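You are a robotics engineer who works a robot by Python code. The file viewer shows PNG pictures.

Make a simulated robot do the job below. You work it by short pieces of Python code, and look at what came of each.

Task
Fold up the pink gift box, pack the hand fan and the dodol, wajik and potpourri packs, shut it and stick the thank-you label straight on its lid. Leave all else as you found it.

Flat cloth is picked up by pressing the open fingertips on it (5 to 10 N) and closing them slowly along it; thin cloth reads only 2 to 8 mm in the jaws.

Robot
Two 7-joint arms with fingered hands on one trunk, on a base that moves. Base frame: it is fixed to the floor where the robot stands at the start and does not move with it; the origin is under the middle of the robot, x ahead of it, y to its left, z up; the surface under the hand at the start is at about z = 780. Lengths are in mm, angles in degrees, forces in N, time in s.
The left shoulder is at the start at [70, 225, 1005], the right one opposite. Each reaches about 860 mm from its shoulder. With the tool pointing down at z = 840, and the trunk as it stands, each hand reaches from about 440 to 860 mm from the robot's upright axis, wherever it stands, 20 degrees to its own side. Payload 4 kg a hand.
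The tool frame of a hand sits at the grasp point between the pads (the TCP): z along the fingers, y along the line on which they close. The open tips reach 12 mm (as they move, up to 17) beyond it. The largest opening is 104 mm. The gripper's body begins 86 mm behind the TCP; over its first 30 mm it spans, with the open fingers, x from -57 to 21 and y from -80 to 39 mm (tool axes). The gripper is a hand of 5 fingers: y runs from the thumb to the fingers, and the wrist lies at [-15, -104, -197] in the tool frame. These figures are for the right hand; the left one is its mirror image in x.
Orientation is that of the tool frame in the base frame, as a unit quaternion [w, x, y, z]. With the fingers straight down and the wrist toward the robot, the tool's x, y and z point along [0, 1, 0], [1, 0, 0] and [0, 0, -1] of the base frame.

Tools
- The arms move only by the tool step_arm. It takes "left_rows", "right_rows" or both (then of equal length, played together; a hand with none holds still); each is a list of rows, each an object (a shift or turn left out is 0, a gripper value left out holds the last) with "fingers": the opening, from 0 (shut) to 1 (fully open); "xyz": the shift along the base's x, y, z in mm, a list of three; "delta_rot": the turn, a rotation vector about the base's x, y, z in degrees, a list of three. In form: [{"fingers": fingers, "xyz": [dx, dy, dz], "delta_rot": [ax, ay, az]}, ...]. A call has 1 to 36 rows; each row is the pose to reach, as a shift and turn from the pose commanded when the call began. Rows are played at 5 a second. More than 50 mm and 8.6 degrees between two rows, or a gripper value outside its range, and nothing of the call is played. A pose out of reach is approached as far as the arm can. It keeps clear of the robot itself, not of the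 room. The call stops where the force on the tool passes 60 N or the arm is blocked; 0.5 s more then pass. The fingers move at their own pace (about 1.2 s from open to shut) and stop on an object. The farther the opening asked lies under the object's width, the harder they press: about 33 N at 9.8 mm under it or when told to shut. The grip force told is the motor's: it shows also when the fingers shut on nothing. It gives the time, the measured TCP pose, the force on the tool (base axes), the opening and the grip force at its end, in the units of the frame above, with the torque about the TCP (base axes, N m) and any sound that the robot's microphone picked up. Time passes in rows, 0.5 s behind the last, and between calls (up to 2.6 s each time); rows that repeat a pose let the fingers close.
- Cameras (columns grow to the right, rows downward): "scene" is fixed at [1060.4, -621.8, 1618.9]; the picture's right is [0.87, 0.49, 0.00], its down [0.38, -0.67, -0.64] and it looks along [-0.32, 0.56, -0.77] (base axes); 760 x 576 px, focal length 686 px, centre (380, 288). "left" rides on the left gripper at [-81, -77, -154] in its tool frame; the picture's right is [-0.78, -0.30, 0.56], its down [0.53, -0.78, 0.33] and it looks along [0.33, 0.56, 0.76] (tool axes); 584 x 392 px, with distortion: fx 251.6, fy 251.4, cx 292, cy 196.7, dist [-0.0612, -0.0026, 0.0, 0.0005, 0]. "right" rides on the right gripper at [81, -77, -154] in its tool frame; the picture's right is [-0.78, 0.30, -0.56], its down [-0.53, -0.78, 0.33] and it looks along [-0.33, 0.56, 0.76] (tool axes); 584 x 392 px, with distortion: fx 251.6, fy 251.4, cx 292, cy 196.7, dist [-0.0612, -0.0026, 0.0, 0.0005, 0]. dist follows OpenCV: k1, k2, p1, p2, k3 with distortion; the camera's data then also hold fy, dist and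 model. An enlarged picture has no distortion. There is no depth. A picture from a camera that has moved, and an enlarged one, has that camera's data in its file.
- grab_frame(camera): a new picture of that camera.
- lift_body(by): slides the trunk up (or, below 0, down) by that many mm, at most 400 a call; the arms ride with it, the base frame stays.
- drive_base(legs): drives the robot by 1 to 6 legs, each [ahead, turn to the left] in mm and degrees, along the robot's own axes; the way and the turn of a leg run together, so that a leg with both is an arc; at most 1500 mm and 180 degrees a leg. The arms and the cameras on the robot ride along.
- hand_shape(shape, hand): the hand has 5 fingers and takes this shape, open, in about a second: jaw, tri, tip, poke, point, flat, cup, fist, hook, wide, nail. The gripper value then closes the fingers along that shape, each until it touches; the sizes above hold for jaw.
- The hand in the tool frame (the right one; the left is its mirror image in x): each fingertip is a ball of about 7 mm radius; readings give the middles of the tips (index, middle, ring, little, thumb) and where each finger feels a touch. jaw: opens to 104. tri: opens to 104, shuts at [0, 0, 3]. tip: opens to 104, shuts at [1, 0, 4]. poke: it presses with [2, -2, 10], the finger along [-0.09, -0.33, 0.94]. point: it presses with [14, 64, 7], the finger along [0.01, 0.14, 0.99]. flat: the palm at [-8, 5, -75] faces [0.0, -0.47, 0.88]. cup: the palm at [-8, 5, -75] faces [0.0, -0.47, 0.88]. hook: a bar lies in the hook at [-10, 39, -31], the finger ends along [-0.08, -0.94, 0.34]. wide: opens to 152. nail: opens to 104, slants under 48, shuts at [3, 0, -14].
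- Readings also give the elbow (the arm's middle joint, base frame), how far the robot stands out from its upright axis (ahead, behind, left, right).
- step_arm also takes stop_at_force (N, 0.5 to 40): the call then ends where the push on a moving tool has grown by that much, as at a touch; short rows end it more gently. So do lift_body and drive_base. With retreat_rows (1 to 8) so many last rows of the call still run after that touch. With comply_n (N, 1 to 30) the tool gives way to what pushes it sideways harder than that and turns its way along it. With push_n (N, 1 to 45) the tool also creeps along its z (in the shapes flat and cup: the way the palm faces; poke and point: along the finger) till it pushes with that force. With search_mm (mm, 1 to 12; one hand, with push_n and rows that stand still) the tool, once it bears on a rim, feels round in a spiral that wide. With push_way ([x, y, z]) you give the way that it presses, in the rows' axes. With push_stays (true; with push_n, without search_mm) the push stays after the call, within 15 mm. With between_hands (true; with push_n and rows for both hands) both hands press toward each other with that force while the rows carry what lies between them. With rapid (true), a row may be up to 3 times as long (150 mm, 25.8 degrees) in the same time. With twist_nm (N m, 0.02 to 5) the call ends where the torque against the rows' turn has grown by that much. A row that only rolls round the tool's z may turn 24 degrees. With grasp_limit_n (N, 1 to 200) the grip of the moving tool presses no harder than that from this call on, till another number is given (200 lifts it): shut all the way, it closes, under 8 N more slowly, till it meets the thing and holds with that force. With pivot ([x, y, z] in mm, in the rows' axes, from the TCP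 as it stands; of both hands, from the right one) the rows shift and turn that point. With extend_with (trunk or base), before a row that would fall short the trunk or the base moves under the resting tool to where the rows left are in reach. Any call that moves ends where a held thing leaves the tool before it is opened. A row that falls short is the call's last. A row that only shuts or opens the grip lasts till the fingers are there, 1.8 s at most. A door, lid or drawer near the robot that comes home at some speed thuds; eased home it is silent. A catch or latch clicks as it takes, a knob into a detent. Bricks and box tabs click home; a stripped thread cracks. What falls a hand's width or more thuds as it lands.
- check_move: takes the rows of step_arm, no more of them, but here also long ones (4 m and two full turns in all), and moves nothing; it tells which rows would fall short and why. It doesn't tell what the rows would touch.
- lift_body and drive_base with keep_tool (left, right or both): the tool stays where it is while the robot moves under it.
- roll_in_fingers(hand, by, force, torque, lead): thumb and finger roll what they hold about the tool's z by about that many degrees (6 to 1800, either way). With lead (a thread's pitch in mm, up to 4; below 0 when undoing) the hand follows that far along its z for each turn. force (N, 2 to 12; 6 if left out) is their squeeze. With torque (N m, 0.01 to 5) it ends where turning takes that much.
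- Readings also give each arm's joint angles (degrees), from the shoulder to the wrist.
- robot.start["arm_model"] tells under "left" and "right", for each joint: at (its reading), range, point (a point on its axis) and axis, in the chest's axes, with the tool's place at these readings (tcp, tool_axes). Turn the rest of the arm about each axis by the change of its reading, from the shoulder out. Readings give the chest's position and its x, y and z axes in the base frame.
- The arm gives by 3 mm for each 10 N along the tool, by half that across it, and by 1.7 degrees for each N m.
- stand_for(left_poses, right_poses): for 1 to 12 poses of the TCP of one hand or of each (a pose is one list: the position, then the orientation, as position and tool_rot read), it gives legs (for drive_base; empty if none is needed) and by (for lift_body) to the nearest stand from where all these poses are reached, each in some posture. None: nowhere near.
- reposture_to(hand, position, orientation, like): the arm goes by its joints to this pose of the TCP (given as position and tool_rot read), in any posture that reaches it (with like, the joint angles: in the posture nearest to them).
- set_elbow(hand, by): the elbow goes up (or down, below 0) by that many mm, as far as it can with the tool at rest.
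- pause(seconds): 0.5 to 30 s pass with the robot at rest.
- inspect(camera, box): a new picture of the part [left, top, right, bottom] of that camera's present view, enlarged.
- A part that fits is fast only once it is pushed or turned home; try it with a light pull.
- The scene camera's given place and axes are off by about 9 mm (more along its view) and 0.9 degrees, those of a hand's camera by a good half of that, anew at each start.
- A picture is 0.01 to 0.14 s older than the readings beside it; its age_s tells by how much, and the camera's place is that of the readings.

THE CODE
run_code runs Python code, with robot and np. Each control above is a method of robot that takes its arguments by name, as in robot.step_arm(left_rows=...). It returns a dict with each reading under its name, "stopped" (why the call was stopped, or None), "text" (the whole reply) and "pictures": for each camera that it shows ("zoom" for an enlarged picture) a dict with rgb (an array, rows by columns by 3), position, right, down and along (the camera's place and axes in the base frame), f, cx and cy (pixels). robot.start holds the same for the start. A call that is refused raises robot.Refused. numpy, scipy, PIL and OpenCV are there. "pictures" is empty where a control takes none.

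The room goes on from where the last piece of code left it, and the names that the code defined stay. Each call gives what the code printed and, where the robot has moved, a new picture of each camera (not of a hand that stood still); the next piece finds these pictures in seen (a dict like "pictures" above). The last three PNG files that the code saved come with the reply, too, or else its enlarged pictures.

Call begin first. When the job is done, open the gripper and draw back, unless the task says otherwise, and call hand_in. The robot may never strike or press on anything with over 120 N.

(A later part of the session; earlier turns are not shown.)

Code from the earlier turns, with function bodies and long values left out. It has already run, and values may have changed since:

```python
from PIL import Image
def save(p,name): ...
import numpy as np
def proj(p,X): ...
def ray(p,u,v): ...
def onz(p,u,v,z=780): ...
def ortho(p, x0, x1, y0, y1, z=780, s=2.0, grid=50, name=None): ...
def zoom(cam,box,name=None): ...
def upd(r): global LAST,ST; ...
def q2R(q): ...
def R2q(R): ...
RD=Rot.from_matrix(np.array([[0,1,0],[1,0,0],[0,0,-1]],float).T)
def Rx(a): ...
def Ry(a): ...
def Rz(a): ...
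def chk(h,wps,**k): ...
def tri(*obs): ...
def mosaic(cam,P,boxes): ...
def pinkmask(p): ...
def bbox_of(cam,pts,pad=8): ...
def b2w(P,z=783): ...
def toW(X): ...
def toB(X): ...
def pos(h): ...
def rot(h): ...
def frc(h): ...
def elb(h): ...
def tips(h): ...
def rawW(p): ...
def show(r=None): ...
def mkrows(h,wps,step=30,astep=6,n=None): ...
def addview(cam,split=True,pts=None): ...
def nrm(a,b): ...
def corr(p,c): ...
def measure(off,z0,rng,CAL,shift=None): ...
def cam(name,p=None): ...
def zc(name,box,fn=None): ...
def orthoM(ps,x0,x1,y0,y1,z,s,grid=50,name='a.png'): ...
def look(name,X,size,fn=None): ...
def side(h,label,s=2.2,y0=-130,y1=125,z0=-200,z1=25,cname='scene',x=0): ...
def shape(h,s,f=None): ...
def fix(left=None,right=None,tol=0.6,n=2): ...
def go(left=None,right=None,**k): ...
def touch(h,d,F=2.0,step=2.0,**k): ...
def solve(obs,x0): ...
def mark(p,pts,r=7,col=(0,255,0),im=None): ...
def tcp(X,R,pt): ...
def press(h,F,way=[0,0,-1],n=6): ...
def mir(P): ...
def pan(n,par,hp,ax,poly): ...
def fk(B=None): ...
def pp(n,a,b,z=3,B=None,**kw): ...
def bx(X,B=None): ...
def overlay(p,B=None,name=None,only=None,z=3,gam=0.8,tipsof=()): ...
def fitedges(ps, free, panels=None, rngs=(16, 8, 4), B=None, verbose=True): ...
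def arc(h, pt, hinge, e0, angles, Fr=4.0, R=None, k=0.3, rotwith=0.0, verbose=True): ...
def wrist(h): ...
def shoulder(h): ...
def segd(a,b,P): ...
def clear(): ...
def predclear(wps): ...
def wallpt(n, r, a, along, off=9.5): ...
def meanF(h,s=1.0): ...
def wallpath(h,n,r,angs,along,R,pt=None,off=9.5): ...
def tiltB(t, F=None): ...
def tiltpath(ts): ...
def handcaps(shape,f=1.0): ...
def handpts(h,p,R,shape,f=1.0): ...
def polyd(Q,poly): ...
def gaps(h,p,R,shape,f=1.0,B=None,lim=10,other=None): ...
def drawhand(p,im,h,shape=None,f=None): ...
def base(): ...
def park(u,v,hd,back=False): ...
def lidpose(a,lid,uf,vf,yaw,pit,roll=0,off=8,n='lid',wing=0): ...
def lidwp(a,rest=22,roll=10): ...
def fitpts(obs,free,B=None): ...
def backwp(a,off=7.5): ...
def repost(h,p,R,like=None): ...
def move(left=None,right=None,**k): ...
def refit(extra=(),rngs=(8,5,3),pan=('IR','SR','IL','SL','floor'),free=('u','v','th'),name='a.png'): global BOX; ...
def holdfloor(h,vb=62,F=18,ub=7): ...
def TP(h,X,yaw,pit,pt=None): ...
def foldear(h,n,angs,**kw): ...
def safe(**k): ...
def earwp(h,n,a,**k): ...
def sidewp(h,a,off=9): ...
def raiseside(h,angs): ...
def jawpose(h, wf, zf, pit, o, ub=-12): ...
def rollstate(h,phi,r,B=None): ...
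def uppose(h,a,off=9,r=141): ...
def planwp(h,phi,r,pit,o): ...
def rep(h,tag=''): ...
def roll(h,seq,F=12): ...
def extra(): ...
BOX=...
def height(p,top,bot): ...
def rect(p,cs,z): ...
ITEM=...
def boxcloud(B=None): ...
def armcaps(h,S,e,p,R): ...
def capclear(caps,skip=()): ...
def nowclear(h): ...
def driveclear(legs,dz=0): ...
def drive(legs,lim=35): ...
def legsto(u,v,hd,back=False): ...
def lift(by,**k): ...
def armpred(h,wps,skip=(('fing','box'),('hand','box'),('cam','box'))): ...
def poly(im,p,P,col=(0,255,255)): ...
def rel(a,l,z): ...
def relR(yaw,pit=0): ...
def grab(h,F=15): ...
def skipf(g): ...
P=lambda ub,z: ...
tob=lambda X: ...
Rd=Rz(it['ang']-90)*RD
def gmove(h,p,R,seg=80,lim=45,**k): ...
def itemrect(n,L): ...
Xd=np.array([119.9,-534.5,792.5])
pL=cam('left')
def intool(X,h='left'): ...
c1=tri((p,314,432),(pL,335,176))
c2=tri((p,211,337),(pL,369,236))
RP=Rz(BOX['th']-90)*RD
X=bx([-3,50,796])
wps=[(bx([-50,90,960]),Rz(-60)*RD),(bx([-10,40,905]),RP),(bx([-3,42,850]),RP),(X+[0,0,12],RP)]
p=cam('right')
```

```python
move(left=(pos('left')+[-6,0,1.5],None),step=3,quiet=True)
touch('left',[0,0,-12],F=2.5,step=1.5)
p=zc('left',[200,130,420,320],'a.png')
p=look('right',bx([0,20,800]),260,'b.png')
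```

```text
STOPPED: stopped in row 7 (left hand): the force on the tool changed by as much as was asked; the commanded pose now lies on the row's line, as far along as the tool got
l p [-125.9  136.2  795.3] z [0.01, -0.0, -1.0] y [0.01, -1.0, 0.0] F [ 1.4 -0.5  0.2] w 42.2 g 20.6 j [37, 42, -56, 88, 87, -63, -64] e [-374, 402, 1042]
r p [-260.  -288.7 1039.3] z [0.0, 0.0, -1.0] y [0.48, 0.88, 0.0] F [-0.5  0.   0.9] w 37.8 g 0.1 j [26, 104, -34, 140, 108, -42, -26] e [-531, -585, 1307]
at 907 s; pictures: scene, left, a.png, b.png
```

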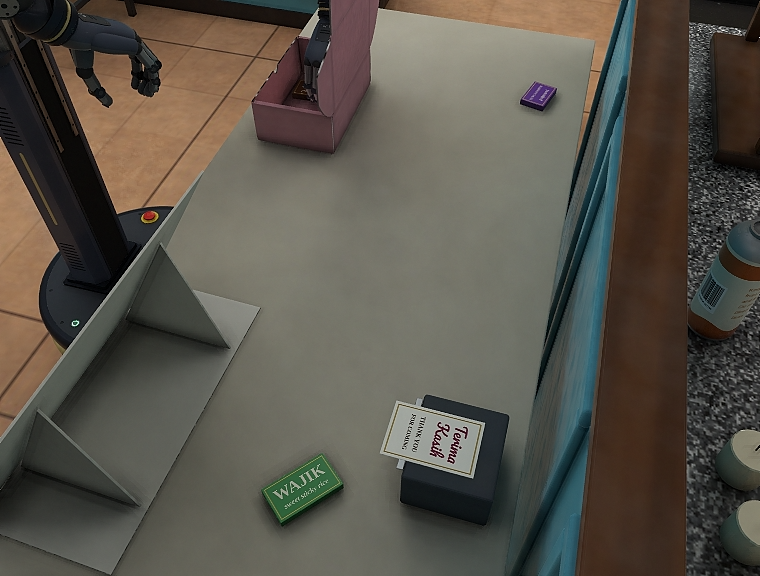

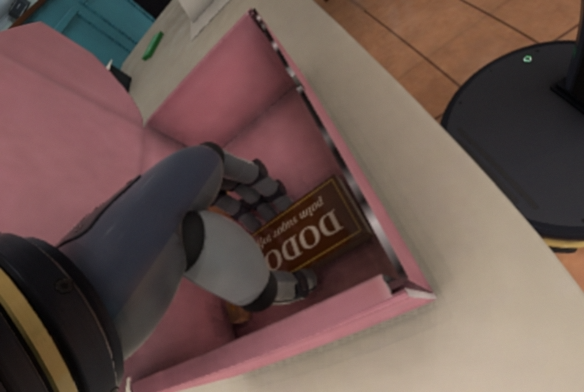

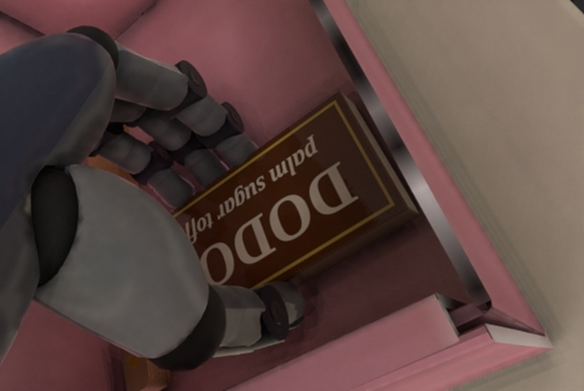

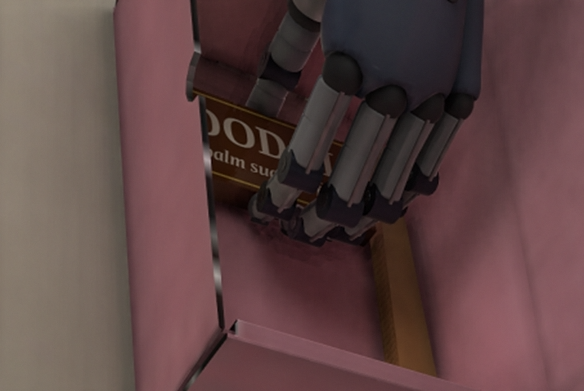

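```python
move(left=(pos('left')+[0,0,0.8],None),quiet=True)
move(left=(pos('left')+[9,0,0],None),step=1.5,stop_at_force=2.5,hold=1); print(LAST['stopped'])
move(left=(pos('left')+[0,0,-0.5],None,60/104),hold=3,quiet=True)
go(left=[(pos('left')+[0,0,22],None),(pos('left')+[-5,-12,60],None),(pos('left')+[-20,-15,115],None)],step=12)
p=cam('left'); overlay(p,name='a.png',only=['floor','F'])
p=look('right',bx([0,20,800]),260,'b.png')
```

```text
l p [-117.9  135.8  796.1] z [0.01, -0.01, -1.0] y [0.01, -1.0, 0.01] F [ 0.8 -0.2 -0.1] w 42.2 g 19.8 j [38, 41, -56, 86, 88, -63, -66] e [-366, 400, 1043]
r p [-259.9 -288.7 1039.3] z [0.0, 0.0, -1.0] y [0.48, 0.88, 0.0] F [-0.5  0.2  0.4] w 37.8 g 0.0 j [26, 104, -33, 140, 108, -42, -26] e [-531, -585, 1307]
None
l p [-137.4  118.8  910.1] z [0.01, -0.01, -1.0] y [0.01, -1.0, 0.01] F [-0.   0.4 -0.4] w 59.5 g 0.0 j [44, 47, -52, 103, 88, -71, -49] e [-363, 424, 1077]
r p [-260.1 -288.8 1039.3] z [0.0, 0.0, -1.0] y [0.48, 0.88, 0.0] F [-0.   0.3 -0.1] w 37.8 g 0.1 j [26, 104, -33, 140, 108, -42, -26] e [-531, -585, 1307]
at 915 s; pictures: scene, left, a.png, b.png
```

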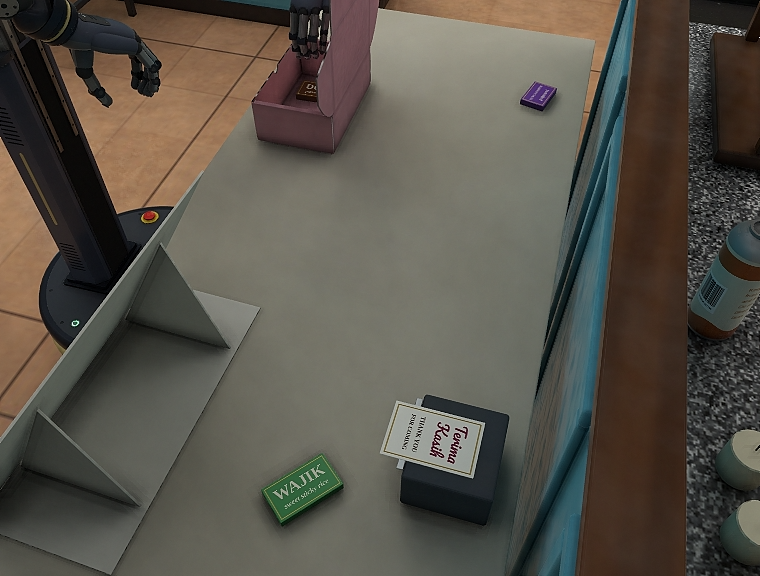

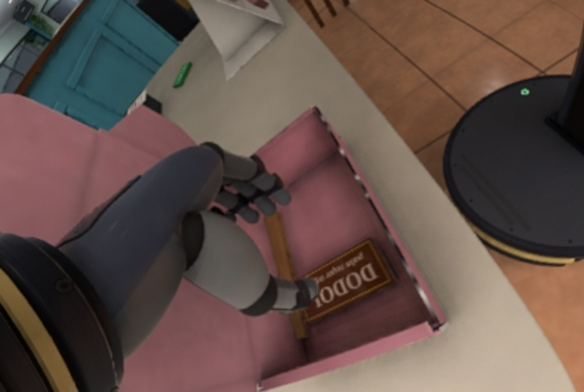

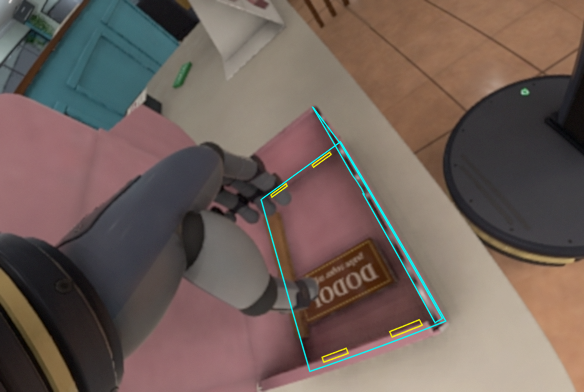

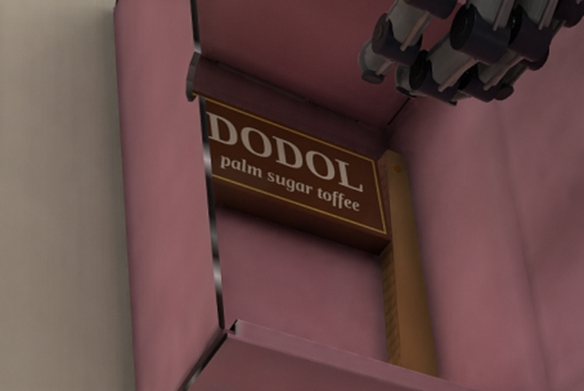

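```python
go(left=[(bx([-50,90,960]),Rz(-60)*RD),(rel(450,280,1030),relR(0),68/104)],step=25)
lift(170)
drive(legsto(-380,-350,-55)); show(); print(nowclear('left'))
ITEM['wajik'].update(c=np.array([136.3,-679.5]),H=14)
it=ITEM['wajik']; Rw=Rz(it['ang']-90)*RD; Xw=np.r_[it['c'],792.3]
wps=[(Xw+[15,25,300],Rw),(Xw+[0,0,70],Rw),(Xw,Rw)]
print(armpred('left',wps,skip=())); chk('left',wps)
```

```text
l p [-151.9  253.6 1028.4] z [0.0, 0.0, -1.0] y [1.0, 0.03, 0.0] F [ 0.4 -0.1  0.1] w 66.1 g 0.1 j [41, 71, -39, 135, 52, -81, 55] e [-451, 501, 1166]
r p [-260.  -288.7 1039.3] z [0.0, 0.0, -1.0] y [0.48, 0.88, 0.0] F [-0.   0.2 -0.1] w 37.8 g 0.0 j [26, 103, -34, 140, 108, -42, -26] e [-529, -581, 1307]
shoulder z 1410.0 
{'card': (137, 'lfing'), 'box': (76, 'lfing'), 'disp': (327, 'lfing')} (array([-380., -350.]), np.float64(-55.0))
base [-387.5 -350.5  -55.3] 
l p [ 102.2 -558.5 1198. ] z [0.0, -0.0, -1.0] y [0.57, -0.82, 0.01] F [-0.7  0.3 -0.4] w 66.1 g 0.1 j [41, 72, -39, 134, 52, -80, 55] e [144, -172, 1333]
r p [-411.  -766.8 1211.3] z [0.0, -0.0, -1.0] y [1.0, 0.08, 0.0] F [0.8 0.4 0.2] w 37.8 g 0.0 j [26, 104, -33, 140, 109, -42, -26] e [-803, -706, 1477]
{'card': (202, 'fing'), 'box': (272, 'ua'), 'disp': (328, 'fing')}
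({'card': (73, 'cam'), 'box': (280, 'ua'), 'disp': (20, 'fing')}, array([  85., -407., 1232.]), 577)
every row is in reach
left fingertips at the last pose, as now bent (base frame): [[816.0, -383.0, 790.0], [824.0, -368.0, 790.0], [831.0, -354.0, 794.0], [839.0, -341.0, 807.0], [744.0, -342.0, 791.0]]
at 928 s; pictures: scene, right, left
```

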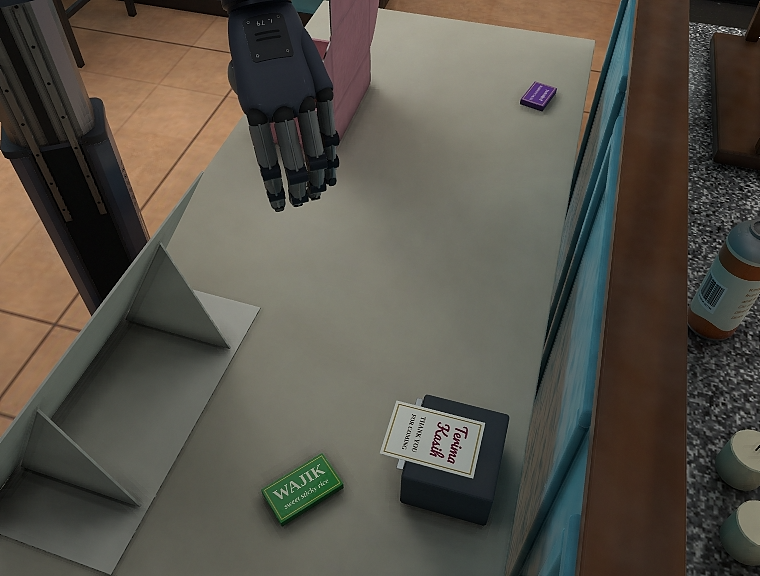

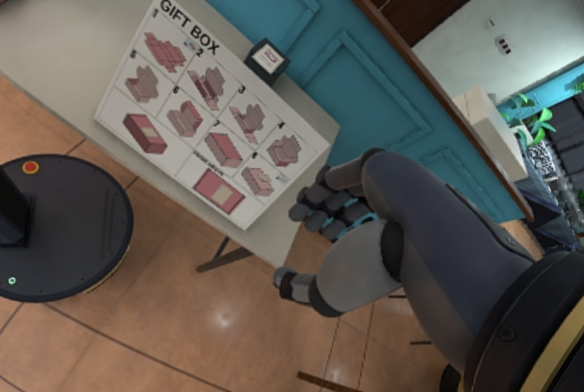

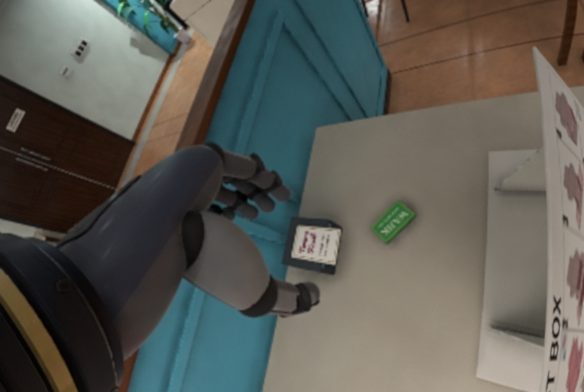

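```python
gmove('left',Xw+[0,15,280],Rw,seg=100); gmove('left',Xw+[0,0,110],Rw,seg=90); gmove('left',Xw+[0,0,22],Rw,seg=90)
p=look('left',Xw,260); im=p['rgb'].astype(np.uint8).copy(); poly(im,p,itemrect('wajik',89)); Image.fromarray(im).save('a.png')
touch('left',Xw-pos('left'),F=3,step=2.5); print(tips('left'))
grab('left',20)
move(left=(pos('left')+[0,0,25],None),step=8,hold=3); print(LAST['left_touch'],nowclear('left'))
p=look('scene',Xw+[0,0,25],260,'b.png')
```

```text
{'card': (172, 'fing'), 'box': (272, 'ua'), 'disp': (198, 'fing')} [ 120. -283. 1232.]
{'card': (70, 'cam'), 'box': (234, 'ua'), 'disp': (50, 'fing')} [  74. -301. 1177.]
{'card': (78, 'fa'), 'box': (227, 'ua'), 'disp': (20, 'fing')} [  44. -326. 1153.]
l p [ 136.8 -679.4  793.9] z [-0.0, -0.0, -1.0] y [0.77, -0.64, 0.0] F [ 0.3 -1.  -0.7] w 66.1 g 0.0 j [29, 25, -59, 59, 3, -42, 72] e [32, -331, 1147]
r p [-411.4 -766.8 1211.3] z [0.0, -0.0, -1.0] y [1.0, 0.08, 0.0] F [-0.6  0.6  0.5] w 37.8 g 0.1 j [26, 104, -33, 140, 109, -42, -26] e [-802, -703, 1475]
[[ 163.7 -710.7  789.9]
 [ 176.  -697.2  790.5]
 [ 185.8 -685.6  794.2]
 [ 197.2 -674.8  806.9]
 [ 104.6 -652.8  790.5]]
l p [ 136.8 -679.7  793.8] z [-0.0, -0.0, -1.0] y [0.77, -0.64, 0.0] F [ 0.1 -0.2 -0.2] w 44.2 g 20.0 j [29, 25, -59, 59, 3, -42, 72] e [32, -331, 1147]
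r p [-411.4 -766.8 1211.3] z [0.0, -0.0, -1.0] y [1.0, 0.08, 0.0] F [0.1 0.3 0. ] w 37.8 g 0.1 j [26, 104, -33, 140, 109, -42, -26] e [-802, -703, 1475]
touch [[-6.8, 25.9, 3.5], [10.4, 24.7, 3.1], [27.7, 25.5, 0.9], None, [1.3, -26.0, 2.3]]
l p [ 136.6 -679.7  817.5] z [-0.0, -0.0, -1.0] y [0.77, -0.64, 0.0] F [-0.1 -0.6 -0.6] w 44.2 g 20.5 j [30, 28, -60, 66, 5, -46, 72] e [46, -326, 1157]
r p [-411.4 -766.9 1211.4] z [0.0, -0.0, -1.0] y [1.0, 0.08, 0.0] F [ 0.1 -0.1  0.8] w 37.8 g 0.1 j [26, 104, -33, 140, 109, -42, -26] e [-805, -704, 1477]
[[-5.7, 25.8, 4.4], [11.0, 24.7, 3.1], [28.5, 24.8, 0.5], None, [-0.4, -25.7, 2.8]] {'card': (80, 'fa'), 'box': (231, 'ua'), 'disp': (20, 'fing')}
at 944 s; pictures: scene, left, a.png, b.png
```

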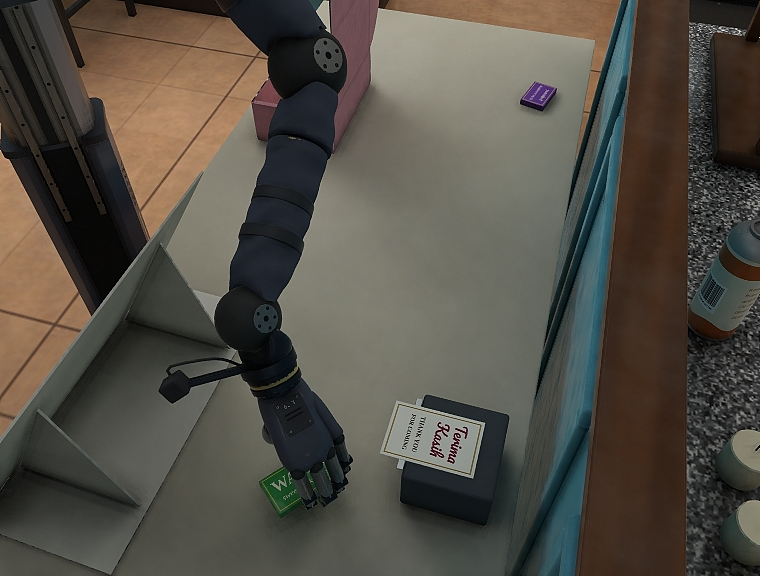

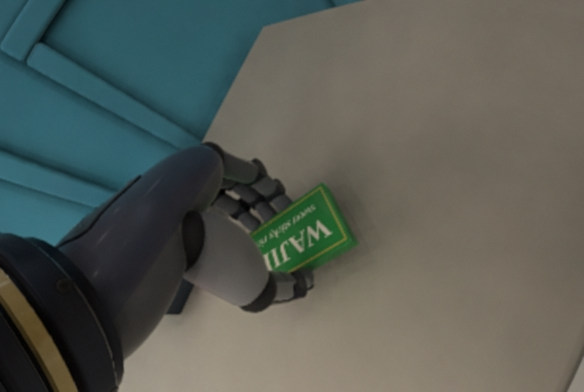

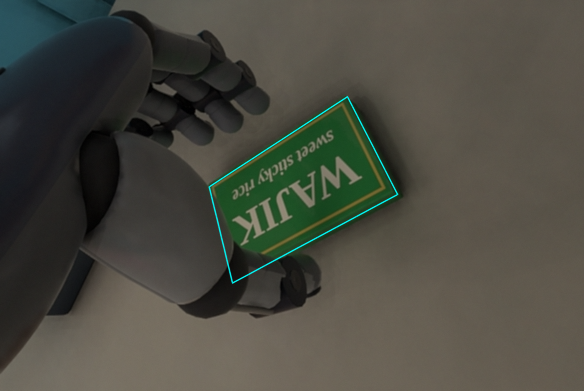

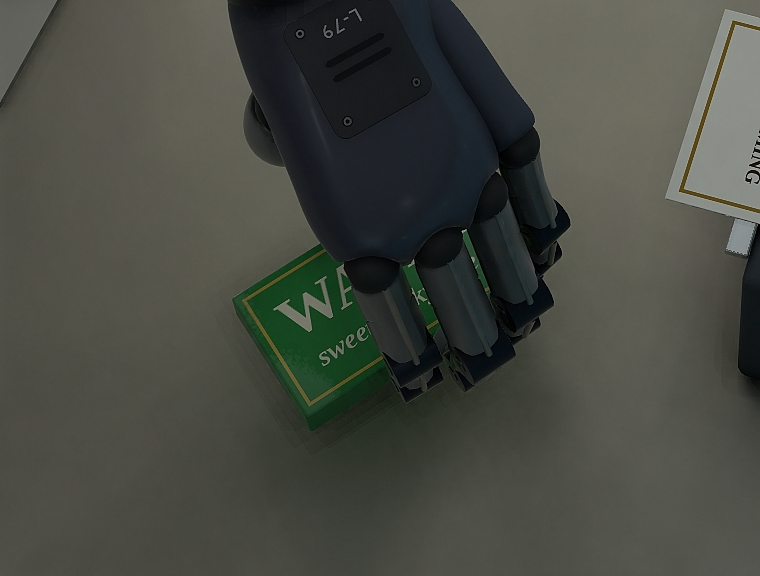

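```python
gmove('left',Xw+[0,0,160],Rw,seg=70); gmove('left',rel(450,330,1190),relR(0),seg=110)
drive(legsto(-600,-30,0,back=True)); lift(-170); show()
X=bx([0,-28,797])
wps=[(bx([-50,60,960]),Rz(-60)*RD),(bx([-8,-28,905]),RP),(bx([0,-28,850]),RP),(X+[0,0,12],RP)]
print(armpred('left',wps,skip=(('fing','box'),)))
go(left=wps[:2],step=25); print(nowclear('left'))
p=cam('left'); overlay(p,name='a.png',only=['floor','F','SL','SR'])
go(left=wps[2:],step=10,stop_at_force=5); print(LAST['stopped'])
if not LAST['stopped']:
    touch('left',[0,0,-17],F=2.5,step=2)
p=look('right',bx([0,20,800]),260,'b.png')
```

```text
{'card': (90, 'cam'), 'box': (247, 'ua'), 'disp': (87, 'fing')} [  91. -294. 1194.]
{'card': (228, 'fing'), 'box': (281, 'ua'), 'disp': (313, 'fing')} [ 135. -133. 1372.]
{'card': (152, 'lfing'), 'box': (67, 'lfing'), 'disp': (314, 'lfing')} (array([-600.,  -30.]), np.float64(-0.0))
base [-594.3  -27.     0.1] 
shoulder z 1239.0 
l p [-143.2  300.6 1020.9] z [-0.01, 0.0, -1.0] y [1.0, 0.01, -0.01] F [-0.   0.4 -0.3] w 41.9 g 20.7 j [39, 82, -40, 131, 57, -69, 51] e [-474, 524, 1203]
r p [-263.7 -287.  1041.1] z [0.0, -0.0, -1.0] y [0.5, 0.87, 0.0] F [-0.4 -0.  -0.1] w 37.8 g 0.1 j [26, 104, -33, 140, 109, -42, -26] e [-543, -573, 1309]
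({'card': (420, 'fing'), 'box': (12, 'fa'), 'disp': (620, 'fing')}, array([-269.,  385., 1147.]), 483)
l p [-125.5   57.1  906. ] z [-0.0, 0.0, -1.0] y [0.01, -1.0, -0.0] F [-0.5 -0.2 -0.6] w 41.9 g 20.0 j [48, 39, -58, 101, 83, -70, -41] e [-319, 391, 1067]
r p [-263.5 -287.  1040.6] z [0.0, 0.0, -1.0] y [0.5, 0.87, 0.0] F [-0.6 -0.7 -0.7] w 37.8 g 0.0 j [26, 104, -33, 140, 109, -42, -26] e [-543, -573, 1309]
{'card': (420, 'fing'), 'box': (17, 'fing'), 'disp': (627, 'fing')}
l p [-118.3   56.7  809.5] z [-0.0, 0.0, -1.0] y [0.01, -1.0, -0.0] F [ 1.   0.2 -0.4] w 42.1 g 20.1 j [41, 34, -60, 90, 80, -62, -52] e [-330, 370, 1033]
r p [-264.5 -288.  1039.9] z [0.0, 0.0, -1.0] y [0.5, 0.87, 0.0] F [ 0.3 -0.6 -1.2] w 37.8 g 0.1 j [26, 104, -33, 140, 109, -42, -26] e [-543, -573, 1309]
None
STOPPED: stopped in row 9 (left hand): the force on the tool changed by as much as was asked; the commanded pose now lies on the row's line, as far along as the tool got
l p [-118.5   59.3  797.1] z [-0.0, 0.0, -1.0] y [0.01, -1.0, -0.0] F [-0.3 -1.1  1.5] w 42.0 g 20.3 j [40, 34, -60, 88, 80, -61, -54] e [-331, 366, 1031]
r p [-264.7 -288.  1039.9] z [0.0, 0.0, -1.0] y [0.5, 0.87, 0.0] F [ 0.1 -1.   0. ] w 37.8 g 0.0 j [26, 104, -33, 140, 109, -42, -26] e [-543, -573, 1309]
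at 974 s; pictures: scene, right, left, a.png, b.png
```

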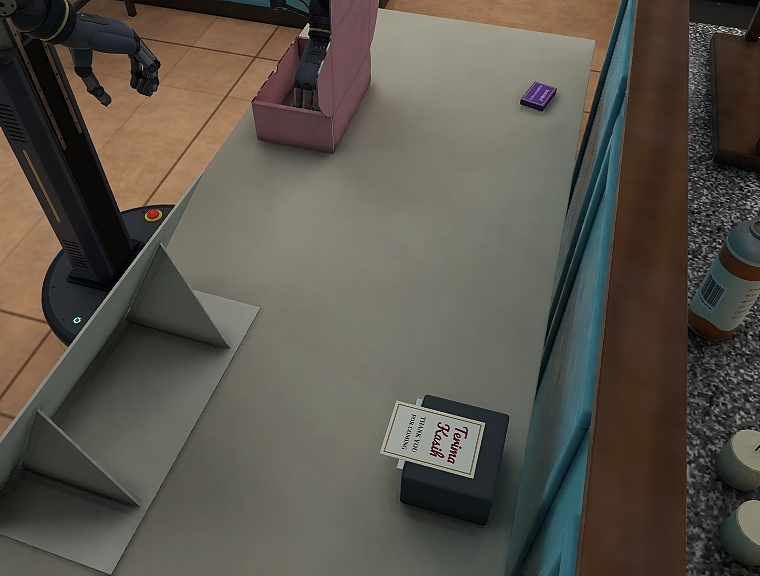

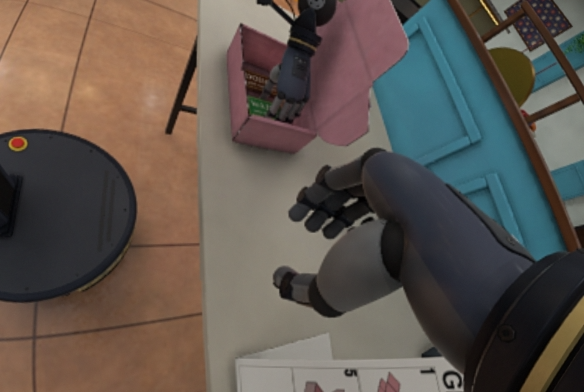

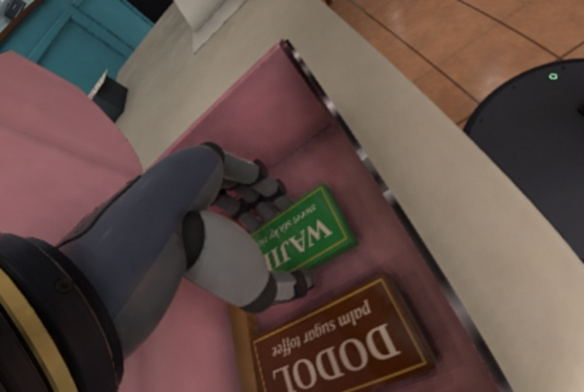

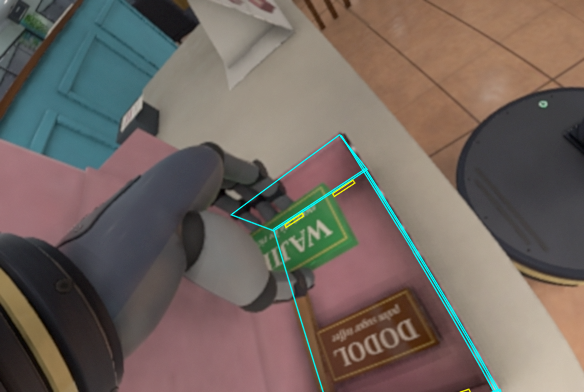

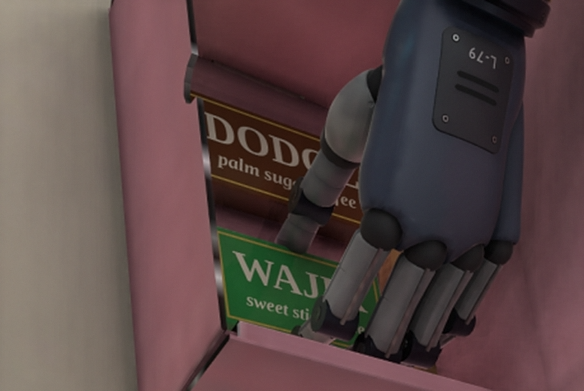

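```python
p=cam('left'); print('dodol',[tob(onz(p,*c,797)) for c in [(387,275),(432,361),(253,340)]], 'tcp',tob(pos('left')))
z=pos('left')[2]+1.2
move(left=(np.r_[pos('left')[:2],z],None),quiet=True)
move(left=(bx([0,6,z]),RP),step=3,stop_at_force=3,hold=1,quiet=True); print(LAST['stopped'],tob(pos('left')))
p=cam('left'); Image.fromarray(p['rgb'].astype(np.uint8)).save('a.png')
move(left=(bx([0,-46,z]),RP),step=5,stop_at_force=3,hold=1,quiet=True); print(LAST['stopped'],tob(pos('left')))
touch('left',[0,0,-4],F=2,step=1)
move(left=(None,None,58/104),hold=3,quiet=True)
go(left=[(pos('left')+[0,0,22],None),(pos('left')+[-5,14,60],None),(pos('left')+[-20,30,115],None)],step=12)
p=cam('left'); overlay(p,name='b.png',only=['floor','F'])
```

```text
dodol [array([-54. ,  25.3,  17. ]), array([-54.4,  70.9,  17. ]), array([52.8, 26.8, 17. ])] tcp [ -0.8 -25.9  17.1]
None [ 0.6  5.3 17.9]
None [  1.  -46.5  18.2]
STOPPED: stopped in row 4 (left hand): the force on the tool changed by as much as was asked; the commanded pose now lies on the row's line, as far along as the tool got
l p [-117.3   39.9  797.3] z [-0.0, -0.0, -1.0] y [0.01, -1.0, 0.0] F [0.6 1.1 0.7] w 42.0 g 19.9 j [40, 32, -61, 87, 78, -61, -52] e [-330, 356, 1024]
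r p [-264.6 -288.  1039.9] z [0.0, 0.0, -1.0] y [0.5, 0.87, 0.0] F [-0.2 -0.5 -0.3] w 37.8 g 0.0 j [26, 104, -33, 140, 109, -42, -26] e [-543, -573, 1309]
l p [-138.4   68.3  912. ] z [0.0, -0.0, -1.0] y [0.01, -1.0, 0.0] F [ 0.2 -0.6  0.1] w 58.5 g 0.1 j [46, 41, -55, 105, 83, -70, -40] e [-330, 401, 1068]
r p [-264.5 -287.9 1039.9] z [0.0, 0.0, -1.0] y [0.5, 0.87, 0.0] F [ 0.7 -0.3  0.2] w 37.8 g 0.0 j [26, 104, -33, 140, 109, -42, -26] e [-543, -573, 1309]
at 985 s; pictures: scene, left, a.png, b.png
```

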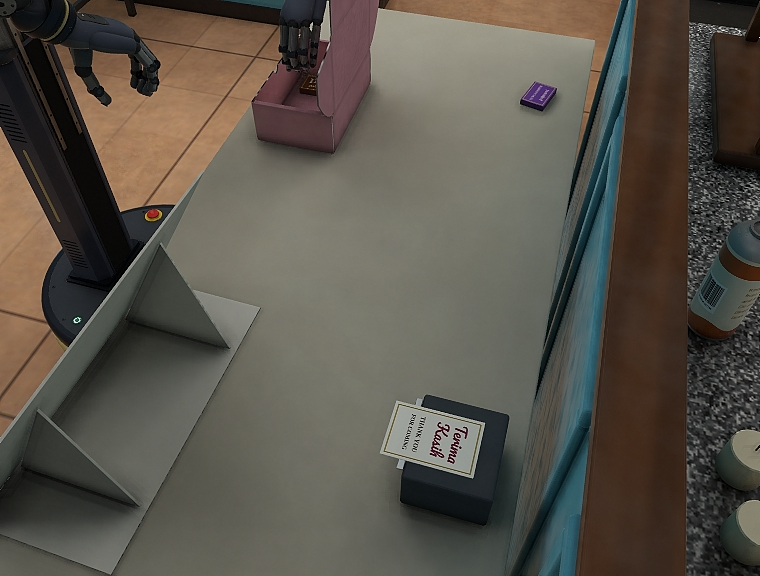

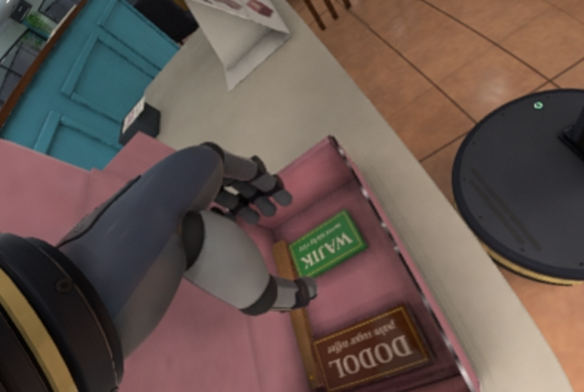

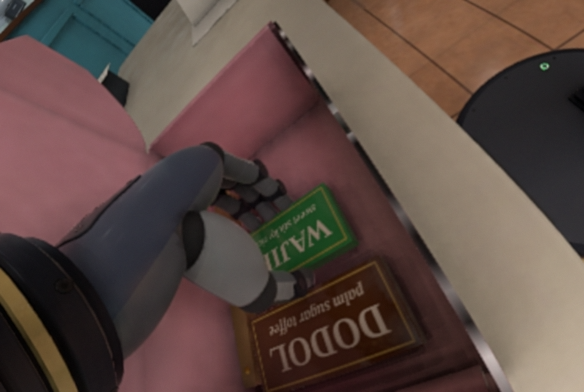

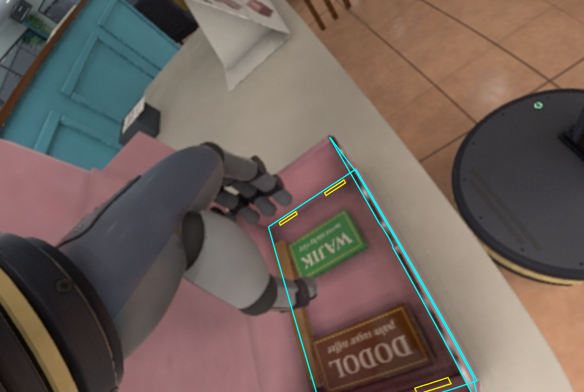

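```python
print('wajik',[tob(onz(p,*c,797)) for c in [(347,209),(367,245),(304,278),(289,245)]],'dodol',[tob(onz(p,*c,797)) for c in [(404,305),(431,357),(313,341)]])
go(left=[(bx([0,10,880]),RP,0.05),(bx([0,10,805]),RP)],step=12,stop_at_force=5)
touch('left',[0,0,-14],F=2,step=1.5); z=pos('left')[2]+1.2
move(left=(np.r_[pos('left')[:2],z],None),quiet=True)
move(left=(bx([0,-25,z]),RP),step=3,stop_at_force=3,hold=1,quiet=True); print(LAST['stopped'],tob(pos('left')))
go(left=[(pos('left')+[0,8,3],None),(pos('left')+[-5,14,60],None),(pos('left')+[-25,20,125],None,64/104)],step=12)
p=cam('left'); overlay(p,name='b.png',only=['floor','F'])
```

```text
wajik [array([-45.5, -70.4,  17. ]), array([-47.3, -21. ,  17. ]), array([ 38.4, -21.6,  17. ]), array([ 44. , -69.4,  17. ])] dodol [array([-53.1,  46.3,  17. ]), array([-53.6,  92.2,  17. ]), array([52.4, 44.9, 17. ])]
l p [-117.5   96.3  804.6] z [0.01, 0.0, -1.0] y [0.01, -1.0, -0.0] F [-0.3 -0.  -0.3] w 6.6 g 0.0 j [38, 38, -57, 90, 82, -63, -58] e [-348, 390, 1035]
r p [-264.5 -288.1 1039.9] z [0.0, 0.0, -1.0] y [0.5, 0.87, 0.0] F [0.2 0.  1. ] w 37.8 g 0.1 j [26, 104, -33, 140, 109, -42, -26] e [-543, -573, 1309]
STOPPED: stopped in row 8 (left hand): the force on the tool changed by as much as was asked; the commanded pose now lies on the row's line, as far along as the tool got
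l p [-116.1   95.3  796.5] z [0.01, -0.0, -1.0] y [0.01, -1.0, 0.0] F [0.5 0.3 0.2] w 5.7 g 0.1 j [38, 38, -57, 88, 82, -63, -59] e [-348, 387, 1037]
r p [-264.6 -288.  1039.9] z [0.0, 0.0, -1.0] y [0.5, 0.87, 0.0] F [-0.2 -0.5  0.6] w 37.8 g 0.0 j [26, 104, -33, 140, 109, -42, -26] e [-543, -573, 1309]
None [ -0.1 -23.8  18.3]
l p [-143.5   82.8  924.4] z [-0.0, -0.0, -1.0] y [0.01, -1.0, 0.0] F [ 0.5 -0.6  0.4] w 63.0 g 0.0 j [45, 43, -52, 107, 84, -73, -41] e [-338, 414, 1069]
r p [-264.6 -288.  1039.9] z [0.0, 0.0, -1.0] y [0.5, 0.87, 0.0] F [-0.5  0.2  0.4] w 37.8 g 0.0 j [26, 104, -33, 140, 109, -42, -26] e [-543, -573, 1309]
at 999 s; pictures: scene, left, b.png
```

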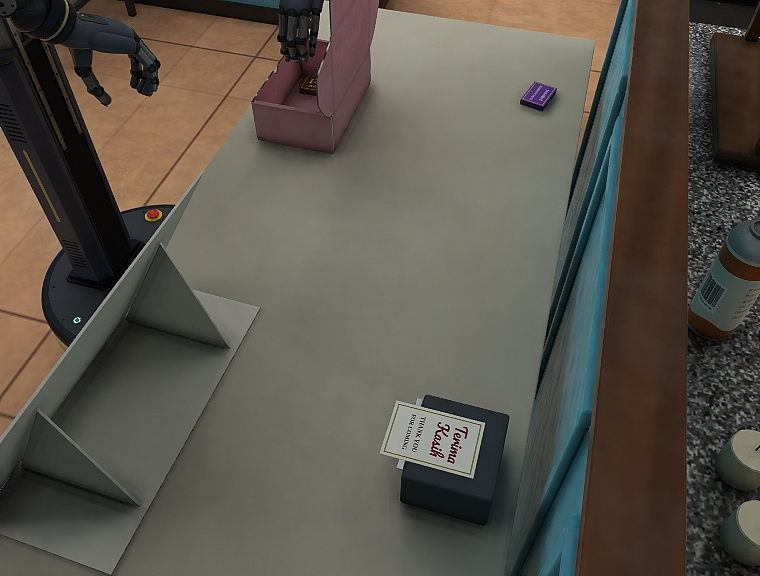

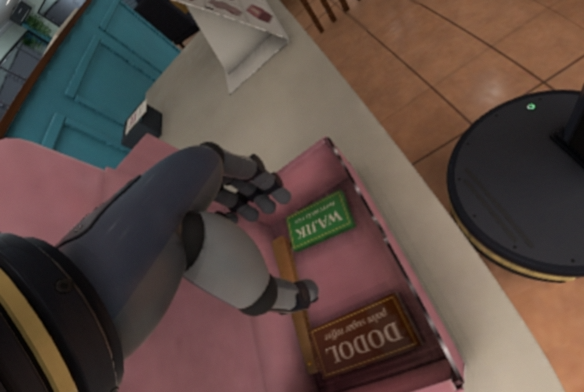

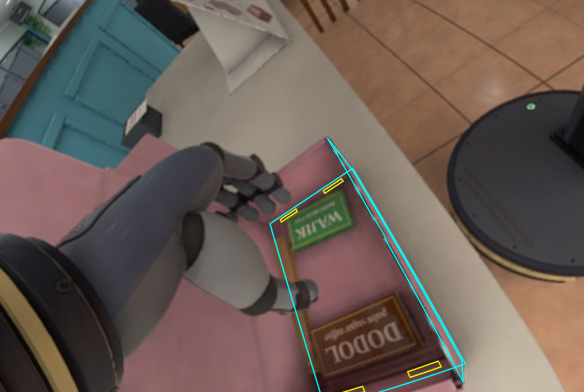

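```python
print('wajik',[tob(onz(p,*c,797)) for c in [(340,191),(356,227),(294,251),(287,219)]])
go(left=[(bx([-50,90,970]),Rz(-60)*RD),(rel(450,300,1030),relR(10),66/104)],step=25)
lift(170)
drive(legsto(-410,180,-30)); show(); print(nowclear('left'))
it=ITEM['pot']; Rp=Rz(it['ang']-90)*RD; Xp=np.r_[it['c'],792.3]
wps=[(Xp+[-30,15,280],Rp),(Xp+[0,0,70],Rp),(Xp,Rp)]
print(armpred('left',wps,skip=())); chk('left',wps)
```

```text
wajik [array([-49.3, -91.9,  17. ]), array([-46.5, -38. ,  17. ]), array([ 42.8, -52.2,  17. ]), array([  37.2, -100.7,   17. ])]
l p [-144.3  274.5 1029.9] z [-0.0, 0.01, -1.0] y [0.98, 0.17, 0.0] F [-0.2 -0.6  0.7] w 64.8 g 0.1 j [39, 71, -36, 135, 49, -87, 62] e [-441, 506, 1157]
r p [-264.6 -287.9 1040. ] z [0.0, 0.0, -1.0] y [0.5, 0.87, 0.0] F [-0.5  0.5  0.5] w 37.8 g 0.1 j [26, 104, -33, 140, 109, -42, -26] e [-539, -575, 1308]
shoulder z 1408.0 
{'card': (233, 'rfing'), 'box': (86, 'rfing'), 'disp': (587, 'rfing')} (array([-410.,  180.]), np.float64(-30.0))
base [-408.4  181.   -29.7] 
l p [ 130.3  223.5 1200.9] z [0.01, 0.01, -1.0] y [0.94, -0.34, 0.0] F [ 0.3 -0.9  0.1] w 64.8 g 0.0 j [39, 72, -36, 135, 49, -87, 62] e [-13, 571, 1329]
r p [-250.9 -208.2 1210.1] z [0.0, -0.0, -1.0] y [0.86, 0.51, 0.0] F [0.1 0.1 0.9] w 37.8 g 0.0 j [26, 104, -33, 140, 109, -42, -26] e [-631, -324, 1482]
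{'card': (646, 'cam'), 'box': (170, 'fing'), 'disp': (806, 'fing')}
({'card': (645, 'cam'), 'box': (158, 'fa'), 'disp': (704, 'cam')}, array([  31.,  390., 1226.]), 616)
every row is in reach
left fingertips at the last pose, as now bent (base frame): [[766.0, 577.0, 787.0], [767.0, 594.0, 787.0], [767.0, 611.0, 791.0], [768.0, 625.0, 803.0], [686.0, 585.0, 788.0]]
at 1015 s; pictures: scene, right, left
```

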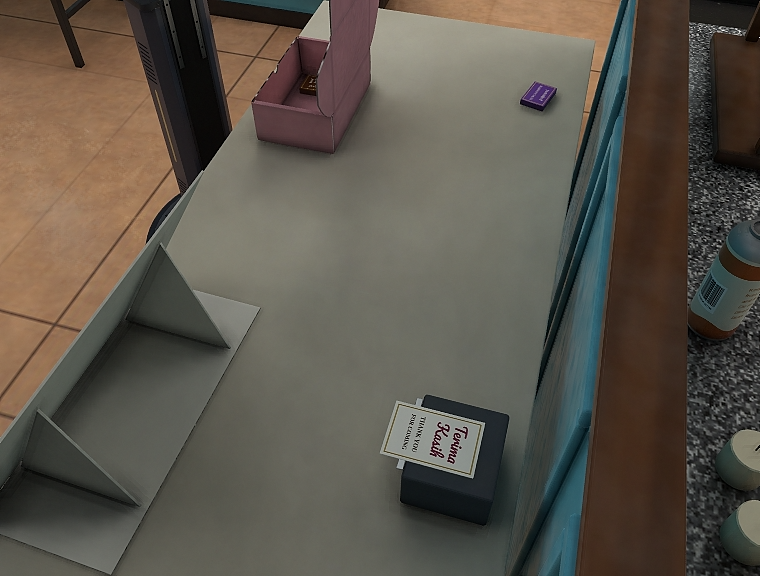

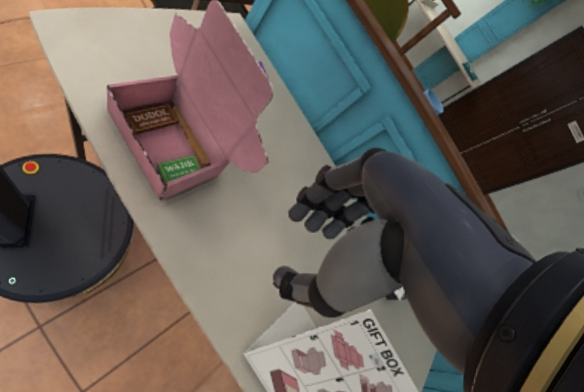

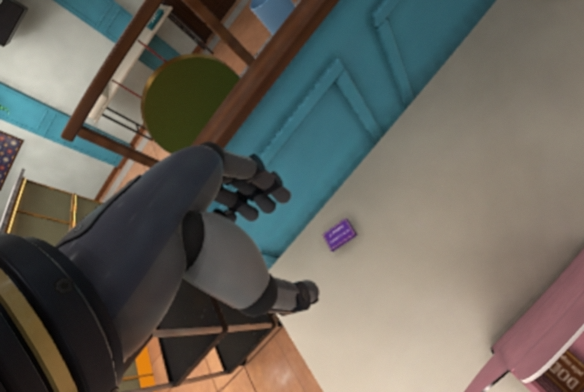

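```python
def lineuz(*obs):
    A=[];b=[]
    for p,u,v in obs:
        d=ray(p,u,v); n=np.array([d[2],-d[0]]); n/=np.linalg.norm(n); A.append(n); b.append(n@p['position'][[0,2]])
    return np.linalg.lstsq(np.array(A),np.array(b),rcond=None)[0]
pS=cam('scene'); pL=cam('left'); pR=cam('right')
print(lineuz((pS,636,20),(pS,560,570),(pL,338,2),(pL,215,135),(pR,352,10),(pR,430,135)))
print(lineuz((pS,636,20),(pS,560,570),(pL,310,2),(pL,200,135)))
z1=zc('left',[180,0,400,160],'a.png')
```

```text
[ 416.9 1117. ]
[ 406.7 1164.3]
at 1015 s; pictures: a.png
```

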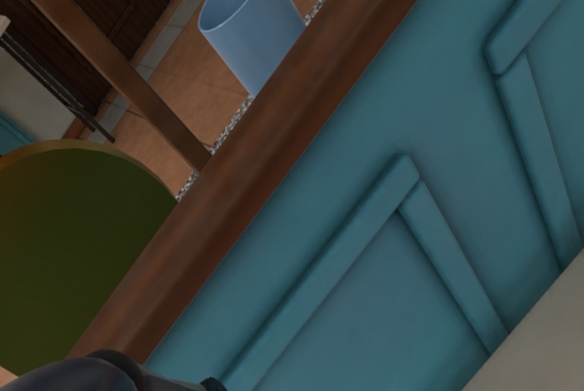

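```python
gmove('left',Xp+[-50,15,280],Rp,seg=110); gmove('left',Xp+[0,0,50],Rp,seg=90)
pP=look('left',Xp,200); im=pP['rgb'].astype(np.uint8).copy(); poly(im,pP,itemrect('pot',74)); Image.fromarray(im).save('a.png')
```

```text
{'card': (664, 'cam'), 'box': (213, 'cam'), 'disp': (796, 'fing')} [ -19.  564. 1292.]
{'card': (648, 'cam'), 'box': (159, 'fa'), 'disp': (715, 'cam')} [ -14.  449. 1188.]
at 1024 s; pictures: scene, left, a.png
```

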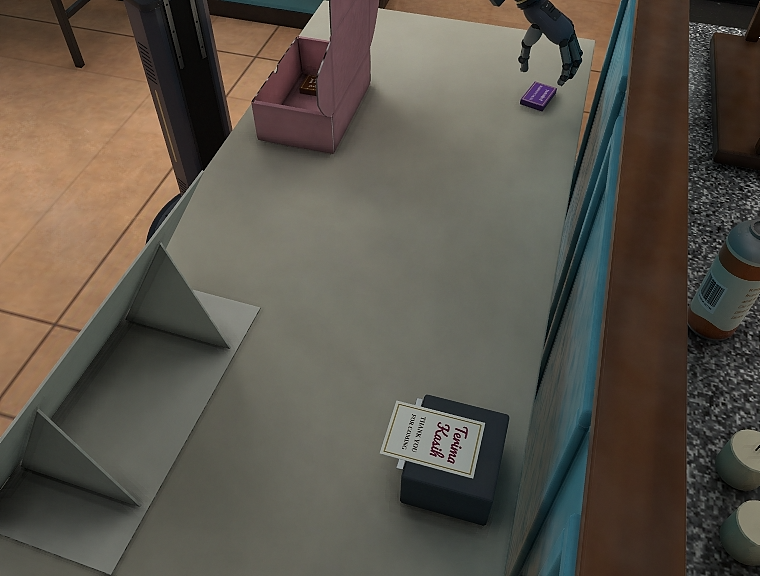

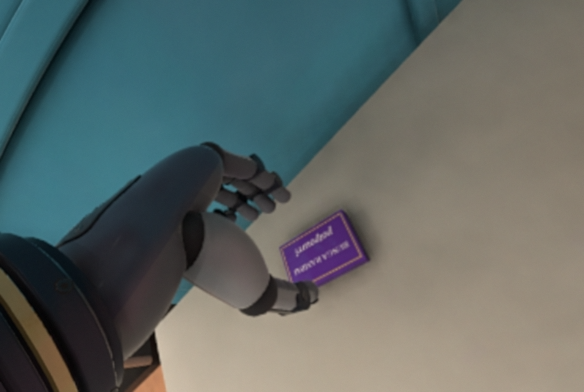

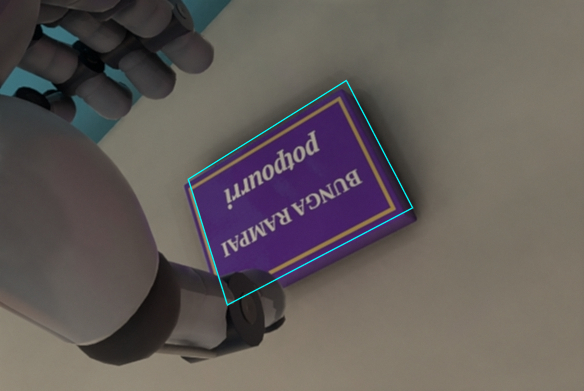

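```python
Xp=Xp+[-1.5,1.5,0]
go(left=(Xp+[0,0,20],Rp),step=12)
touch('left',Xp-pos('left'),F=3,step=2.5); print(tips('left'))
grab('left',20)
move(left=(pos('left')+[0,0,25],None),step=8,hold=3); print(LAST['left_touch'],nowclear('left'))
p=look('scene',Xp+[0,0,25],260,'b.png')
```

```text
l p [303.3 252.2 811.9] z [-0.0, -0.0, -1.0] y [0.97, -0.25, 0.0] F [-1.   0.1  0.1] w 64.8 g 0.1 j [30, 36, -49, 48, 29, -26, 40] e [-21, 424, 1175]
r p [-250.9 -207.6 1210. ] z [0.0, -0.0, -1.0] y [0.86, 0.51, 0.0] F [-0.1 -0.3  0.4] w 37.8 g 0.1 j [26, 104, -33, 140, 109, -42, -26] e [-631, -324, 1482]
l p [306.4 253.  792. ] z [-0.0, -0.0, -1.0] y [0.97, -0.25, -0.0] F [0.7 0.3 0.2] w 64.8 g 0.2 j [32, 32, -50, 40, 32, -22, 36] e [-17, 404, 1174]
r p [-250.8 -207.7 1210. ] z [0.0, 0.0, -1.0] y [0.86, 0.51, 0.0] F [-0.7  1.  -0.3] w 37.8 g 0.1 j [26, 104, -33, 140, 109, -42, -26] e [-631, -324, 1482]
[[343.9 236.7 788. ]
 [347.9 253.3 787.6]
 [352.7 269.8 792.2]
 [357.2 283.3 803.8]
 [266.7 262.9 788.5]]
l p [306.3 252.7 792.3] z [-0.0, -0.0, -1.0] y [0.97, -0.25, 0.0] F [ 0.6 -1.   0.7] w 40.8 g 19.8 j [32, 32, -50, 40, 32, -22, 36] e [-17, 404, 1174]
r p [-250.9 -207.6 1210. ] z [0.0, -0.0, -1.0] y [0.86, 0.51, 0.0] F [ 0.1  0.8 -0.3] w 37.8 g 0.0 j [26, 104, -33, 140, 109, -42, -26] e [-631, -324, 1482]
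touch [[-5.7, 23.6, 4.2], [10.7, 23.4, 4.7], [27.5, 23.0, 0.2], None, [-0.5, -26.3, 2.2]]
l p [305.3 253.7 816.6] z [-0.0, -0.0, -1.0] y [0.97, -0.25, 0.0] F [1.1 0.3 0. ] w 39.9 g 19.8 j [30, 37, -50, 50, 29, -27, 41] e [-19, 433, 1178]
r p [-250.8 -207.7 1210.1] z [0.0, -0.0, -1.0] y [0.86, 0.51, 0.0] F [-0.5  0.   0. ] w 37.8 g 0.0 j [26, 104, -33, 140, 109, -42, -26] e [-632, -324, 1478]
[[-6.7, 23.9, 3.7], [10.7, 24.3, 3.7], [26.8, 24.4, 5.3], None, [2.4, -24.7, 3.2]] {'card': (650, 'cam'), 'box': (144, 'fa'), 'disp': (710, 'cam')}
at 1032 s; pictures: scene, left, b.png
```

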